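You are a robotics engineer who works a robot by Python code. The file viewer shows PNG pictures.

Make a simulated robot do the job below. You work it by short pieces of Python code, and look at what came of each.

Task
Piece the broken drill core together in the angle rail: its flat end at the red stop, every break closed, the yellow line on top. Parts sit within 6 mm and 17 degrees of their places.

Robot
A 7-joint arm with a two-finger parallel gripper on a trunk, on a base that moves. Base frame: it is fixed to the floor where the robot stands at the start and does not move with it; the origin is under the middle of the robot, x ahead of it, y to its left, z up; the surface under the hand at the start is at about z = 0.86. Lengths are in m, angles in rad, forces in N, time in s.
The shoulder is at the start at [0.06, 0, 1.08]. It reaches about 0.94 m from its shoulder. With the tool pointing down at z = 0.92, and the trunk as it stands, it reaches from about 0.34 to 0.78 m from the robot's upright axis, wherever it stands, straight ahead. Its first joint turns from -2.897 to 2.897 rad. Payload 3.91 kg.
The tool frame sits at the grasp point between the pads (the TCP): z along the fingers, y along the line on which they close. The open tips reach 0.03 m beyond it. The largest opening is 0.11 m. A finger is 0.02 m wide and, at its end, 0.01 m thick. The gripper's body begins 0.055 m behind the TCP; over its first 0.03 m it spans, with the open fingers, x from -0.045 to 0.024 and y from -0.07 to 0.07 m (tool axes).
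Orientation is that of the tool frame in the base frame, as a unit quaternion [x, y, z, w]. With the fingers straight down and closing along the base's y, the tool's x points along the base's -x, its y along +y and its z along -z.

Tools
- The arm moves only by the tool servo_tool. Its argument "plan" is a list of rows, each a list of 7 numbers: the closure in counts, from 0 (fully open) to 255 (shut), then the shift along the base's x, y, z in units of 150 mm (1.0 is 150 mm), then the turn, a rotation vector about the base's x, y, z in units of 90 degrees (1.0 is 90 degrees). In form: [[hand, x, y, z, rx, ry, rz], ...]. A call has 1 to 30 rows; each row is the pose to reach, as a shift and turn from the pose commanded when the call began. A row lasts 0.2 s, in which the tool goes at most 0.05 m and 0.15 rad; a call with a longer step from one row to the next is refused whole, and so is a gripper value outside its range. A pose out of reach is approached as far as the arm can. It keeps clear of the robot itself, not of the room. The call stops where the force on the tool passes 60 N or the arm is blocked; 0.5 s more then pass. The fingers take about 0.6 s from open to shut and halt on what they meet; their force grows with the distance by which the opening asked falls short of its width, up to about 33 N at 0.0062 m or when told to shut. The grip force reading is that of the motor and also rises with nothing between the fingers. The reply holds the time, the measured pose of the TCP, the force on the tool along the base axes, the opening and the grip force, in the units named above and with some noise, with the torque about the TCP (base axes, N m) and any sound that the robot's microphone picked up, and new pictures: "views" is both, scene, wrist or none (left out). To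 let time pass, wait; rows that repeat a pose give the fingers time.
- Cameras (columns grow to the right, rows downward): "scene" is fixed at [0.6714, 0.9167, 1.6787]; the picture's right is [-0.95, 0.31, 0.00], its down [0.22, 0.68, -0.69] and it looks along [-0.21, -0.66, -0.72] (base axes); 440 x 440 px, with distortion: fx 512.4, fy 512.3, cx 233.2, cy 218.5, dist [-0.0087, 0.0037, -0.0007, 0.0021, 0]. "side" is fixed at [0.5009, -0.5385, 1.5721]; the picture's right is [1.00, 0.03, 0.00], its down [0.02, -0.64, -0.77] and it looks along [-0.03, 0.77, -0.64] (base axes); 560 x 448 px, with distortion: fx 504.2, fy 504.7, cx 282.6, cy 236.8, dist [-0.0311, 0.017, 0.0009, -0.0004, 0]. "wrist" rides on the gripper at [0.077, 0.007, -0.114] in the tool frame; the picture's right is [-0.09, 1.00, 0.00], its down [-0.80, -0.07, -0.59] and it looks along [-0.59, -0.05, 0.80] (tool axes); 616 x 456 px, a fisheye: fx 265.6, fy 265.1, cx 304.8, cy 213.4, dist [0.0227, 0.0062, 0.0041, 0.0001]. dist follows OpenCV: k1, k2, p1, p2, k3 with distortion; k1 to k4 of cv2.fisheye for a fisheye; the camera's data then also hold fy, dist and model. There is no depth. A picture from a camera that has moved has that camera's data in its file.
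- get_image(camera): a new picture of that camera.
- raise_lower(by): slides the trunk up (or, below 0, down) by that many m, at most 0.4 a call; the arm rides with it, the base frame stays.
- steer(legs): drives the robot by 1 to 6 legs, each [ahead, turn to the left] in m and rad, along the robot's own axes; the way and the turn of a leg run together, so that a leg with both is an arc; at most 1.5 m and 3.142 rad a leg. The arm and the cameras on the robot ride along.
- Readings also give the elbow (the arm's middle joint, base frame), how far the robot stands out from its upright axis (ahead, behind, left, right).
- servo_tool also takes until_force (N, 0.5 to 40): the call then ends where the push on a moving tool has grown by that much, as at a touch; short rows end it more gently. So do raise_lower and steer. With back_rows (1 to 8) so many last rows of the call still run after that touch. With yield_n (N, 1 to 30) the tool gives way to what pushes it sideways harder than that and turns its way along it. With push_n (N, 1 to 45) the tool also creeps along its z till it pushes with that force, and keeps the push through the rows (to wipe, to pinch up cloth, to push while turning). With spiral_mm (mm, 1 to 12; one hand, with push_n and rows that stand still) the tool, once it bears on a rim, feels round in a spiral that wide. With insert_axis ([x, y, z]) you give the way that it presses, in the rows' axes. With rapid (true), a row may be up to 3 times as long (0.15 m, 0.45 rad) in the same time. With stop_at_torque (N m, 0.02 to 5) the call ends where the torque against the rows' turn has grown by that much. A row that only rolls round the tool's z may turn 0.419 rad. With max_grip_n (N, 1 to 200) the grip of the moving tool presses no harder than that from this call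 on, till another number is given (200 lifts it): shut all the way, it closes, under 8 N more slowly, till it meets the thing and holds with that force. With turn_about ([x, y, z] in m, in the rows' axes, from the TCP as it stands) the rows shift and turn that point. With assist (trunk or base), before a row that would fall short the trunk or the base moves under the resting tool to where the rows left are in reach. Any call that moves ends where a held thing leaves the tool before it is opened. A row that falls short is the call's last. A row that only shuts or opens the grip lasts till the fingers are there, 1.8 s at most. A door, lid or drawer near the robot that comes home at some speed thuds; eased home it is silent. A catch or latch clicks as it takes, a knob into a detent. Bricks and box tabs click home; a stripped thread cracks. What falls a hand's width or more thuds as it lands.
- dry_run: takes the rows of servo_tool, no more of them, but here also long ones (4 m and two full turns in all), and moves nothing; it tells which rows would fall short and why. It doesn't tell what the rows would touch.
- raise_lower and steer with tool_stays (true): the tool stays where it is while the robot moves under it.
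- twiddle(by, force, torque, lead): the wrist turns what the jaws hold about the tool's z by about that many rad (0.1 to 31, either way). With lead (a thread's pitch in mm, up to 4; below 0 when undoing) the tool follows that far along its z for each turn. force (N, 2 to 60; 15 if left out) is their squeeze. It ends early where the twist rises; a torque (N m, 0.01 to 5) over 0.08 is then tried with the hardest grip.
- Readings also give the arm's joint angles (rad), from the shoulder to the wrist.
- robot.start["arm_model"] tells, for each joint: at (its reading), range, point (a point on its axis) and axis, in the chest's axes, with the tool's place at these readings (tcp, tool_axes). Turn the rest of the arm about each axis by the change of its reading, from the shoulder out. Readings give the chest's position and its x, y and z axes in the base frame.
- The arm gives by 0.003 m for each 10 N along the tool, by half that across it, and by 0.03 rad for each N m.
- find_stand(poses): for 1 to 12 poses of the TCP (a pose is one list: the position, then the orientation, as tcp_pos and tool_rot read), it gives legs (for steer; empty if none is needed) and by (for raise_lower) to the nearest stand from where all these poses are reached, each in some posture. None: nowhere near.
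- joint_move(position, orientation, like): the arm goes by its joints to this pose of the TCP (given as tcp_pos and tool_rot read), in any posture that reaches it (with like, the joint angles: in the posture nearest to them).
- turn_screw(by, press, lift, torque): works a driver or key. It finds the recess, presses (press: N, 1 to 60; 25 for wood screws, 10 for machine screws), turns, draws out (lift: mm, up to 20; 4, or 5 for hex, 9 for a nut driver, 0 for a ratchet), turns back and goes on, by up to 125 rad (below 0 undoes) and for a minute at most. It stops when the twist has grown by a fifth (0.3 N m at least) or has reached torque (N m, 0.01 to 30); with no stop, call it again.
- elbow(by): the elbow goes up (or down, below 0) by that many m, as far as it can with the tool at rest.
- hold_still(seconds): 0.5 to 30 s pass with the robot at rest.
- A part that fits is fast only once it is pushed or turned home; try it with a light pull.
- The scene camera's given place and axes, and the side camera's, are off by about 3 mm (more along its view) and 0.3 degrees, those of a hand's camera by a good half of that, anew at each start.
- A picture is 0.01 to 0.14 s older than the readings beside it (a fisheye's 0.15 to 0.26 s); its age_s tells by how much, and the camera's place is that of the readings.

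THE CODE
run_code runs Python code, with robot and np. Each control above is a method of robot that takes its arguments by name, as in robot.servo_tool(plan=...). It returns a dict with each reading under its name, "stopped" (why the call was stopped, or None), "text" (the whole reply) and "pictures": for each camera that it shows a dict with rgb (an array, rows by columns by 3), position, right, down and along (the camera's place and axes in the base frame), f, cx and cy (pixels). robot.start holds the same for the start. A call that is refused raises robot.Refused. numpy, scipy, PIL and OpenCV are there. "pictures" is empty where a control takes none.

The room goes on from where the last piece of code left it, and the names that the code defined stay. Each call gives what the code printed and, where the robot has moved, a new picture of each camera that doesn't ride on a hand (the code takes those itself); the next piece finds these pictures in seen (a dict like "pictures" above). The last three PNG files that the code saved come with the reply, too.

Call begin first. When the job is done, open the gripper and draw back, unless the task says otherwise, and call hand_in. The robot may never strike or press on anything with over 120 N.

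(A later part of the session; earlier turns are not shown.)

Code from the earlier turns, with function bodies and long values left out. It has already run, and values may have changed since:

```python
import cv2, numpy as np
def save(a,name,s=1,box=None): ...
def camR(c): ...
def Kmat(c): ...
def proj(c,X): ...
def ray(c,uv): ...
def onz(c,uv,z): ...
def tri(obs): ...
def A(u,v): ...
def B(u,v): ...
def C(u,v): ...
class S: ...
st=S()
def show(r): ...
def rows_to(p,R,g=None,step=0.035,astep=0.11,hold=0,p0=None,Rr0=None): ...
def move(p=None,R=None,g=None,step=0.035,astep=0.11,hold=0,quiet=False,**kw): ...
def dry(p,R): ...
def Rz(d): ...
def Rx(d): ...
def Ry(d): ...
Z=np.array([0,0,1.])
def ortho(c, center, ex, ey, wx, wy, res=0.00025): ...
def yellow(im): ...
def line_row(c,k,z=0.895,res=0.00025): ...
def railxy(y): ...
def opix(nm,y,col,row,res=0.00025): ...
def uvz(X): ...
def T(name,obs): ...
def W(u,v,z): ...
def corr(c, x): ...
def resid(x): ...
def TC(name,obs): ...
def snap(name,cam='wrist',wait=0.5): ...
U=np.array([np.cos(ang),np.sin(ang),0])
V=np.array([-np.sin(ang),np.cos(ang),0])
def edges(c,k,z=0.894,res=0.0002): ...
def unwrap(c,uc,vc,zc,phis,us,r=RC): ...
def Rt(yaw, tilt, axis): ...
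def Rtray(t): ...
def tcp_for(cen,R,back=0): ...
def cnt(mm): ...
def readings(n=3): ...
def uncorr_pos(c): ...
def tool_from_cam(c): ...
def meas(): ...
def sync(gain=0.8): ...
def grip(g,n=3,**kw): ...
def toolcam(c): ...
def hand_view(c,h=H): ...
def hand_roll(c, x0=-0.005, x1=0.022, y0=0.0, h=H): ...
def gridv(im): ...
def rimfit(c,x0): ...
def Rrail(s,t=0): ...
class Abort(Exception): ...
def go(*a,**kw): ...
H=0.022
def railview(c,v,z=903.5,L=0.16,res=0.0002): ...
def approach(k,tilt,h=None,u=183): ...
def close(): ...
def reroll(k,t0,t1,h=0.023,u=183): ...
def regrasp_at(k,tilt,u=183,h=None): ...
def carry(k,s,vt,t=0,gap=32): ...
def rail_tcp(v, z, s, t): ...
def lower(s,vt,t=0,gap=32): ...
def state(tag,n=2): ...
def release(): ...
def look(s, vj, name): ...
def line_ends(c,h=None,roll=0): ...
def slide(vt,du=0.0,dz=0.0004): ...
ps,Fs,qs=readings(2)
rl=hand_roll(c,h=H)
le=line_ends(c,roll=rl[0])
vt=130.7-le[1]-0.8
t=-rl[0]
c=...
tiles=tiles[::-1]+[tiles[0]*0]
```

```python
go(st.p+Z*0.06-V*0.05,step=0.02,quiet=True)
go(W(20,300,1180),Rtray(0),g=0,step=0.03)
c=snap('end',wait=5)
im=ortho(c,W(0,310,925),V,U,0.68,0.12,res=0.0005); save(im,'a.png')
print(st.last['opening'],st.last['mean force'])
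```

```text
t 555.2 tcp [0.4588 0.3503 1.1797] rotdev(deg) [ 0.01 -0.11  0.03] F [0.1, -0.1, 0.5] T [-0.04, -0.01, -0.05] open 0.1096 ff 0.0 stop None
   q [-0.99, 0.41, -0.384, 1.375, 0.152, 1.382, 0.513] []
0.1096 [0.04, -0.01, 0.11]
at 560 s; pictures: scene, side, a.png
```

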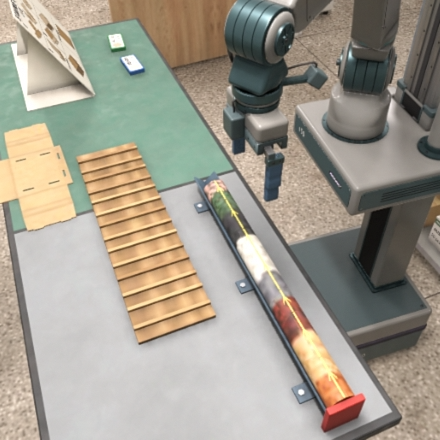

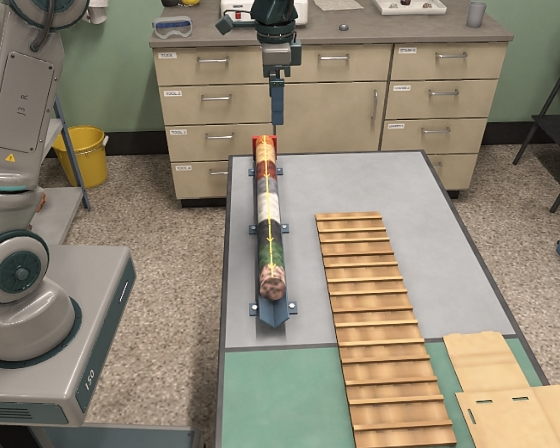

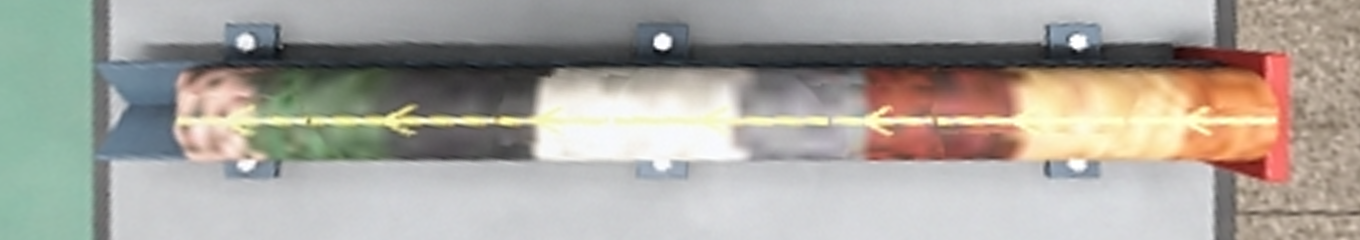

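Request:
hand_in()

```text
Handed in.
```

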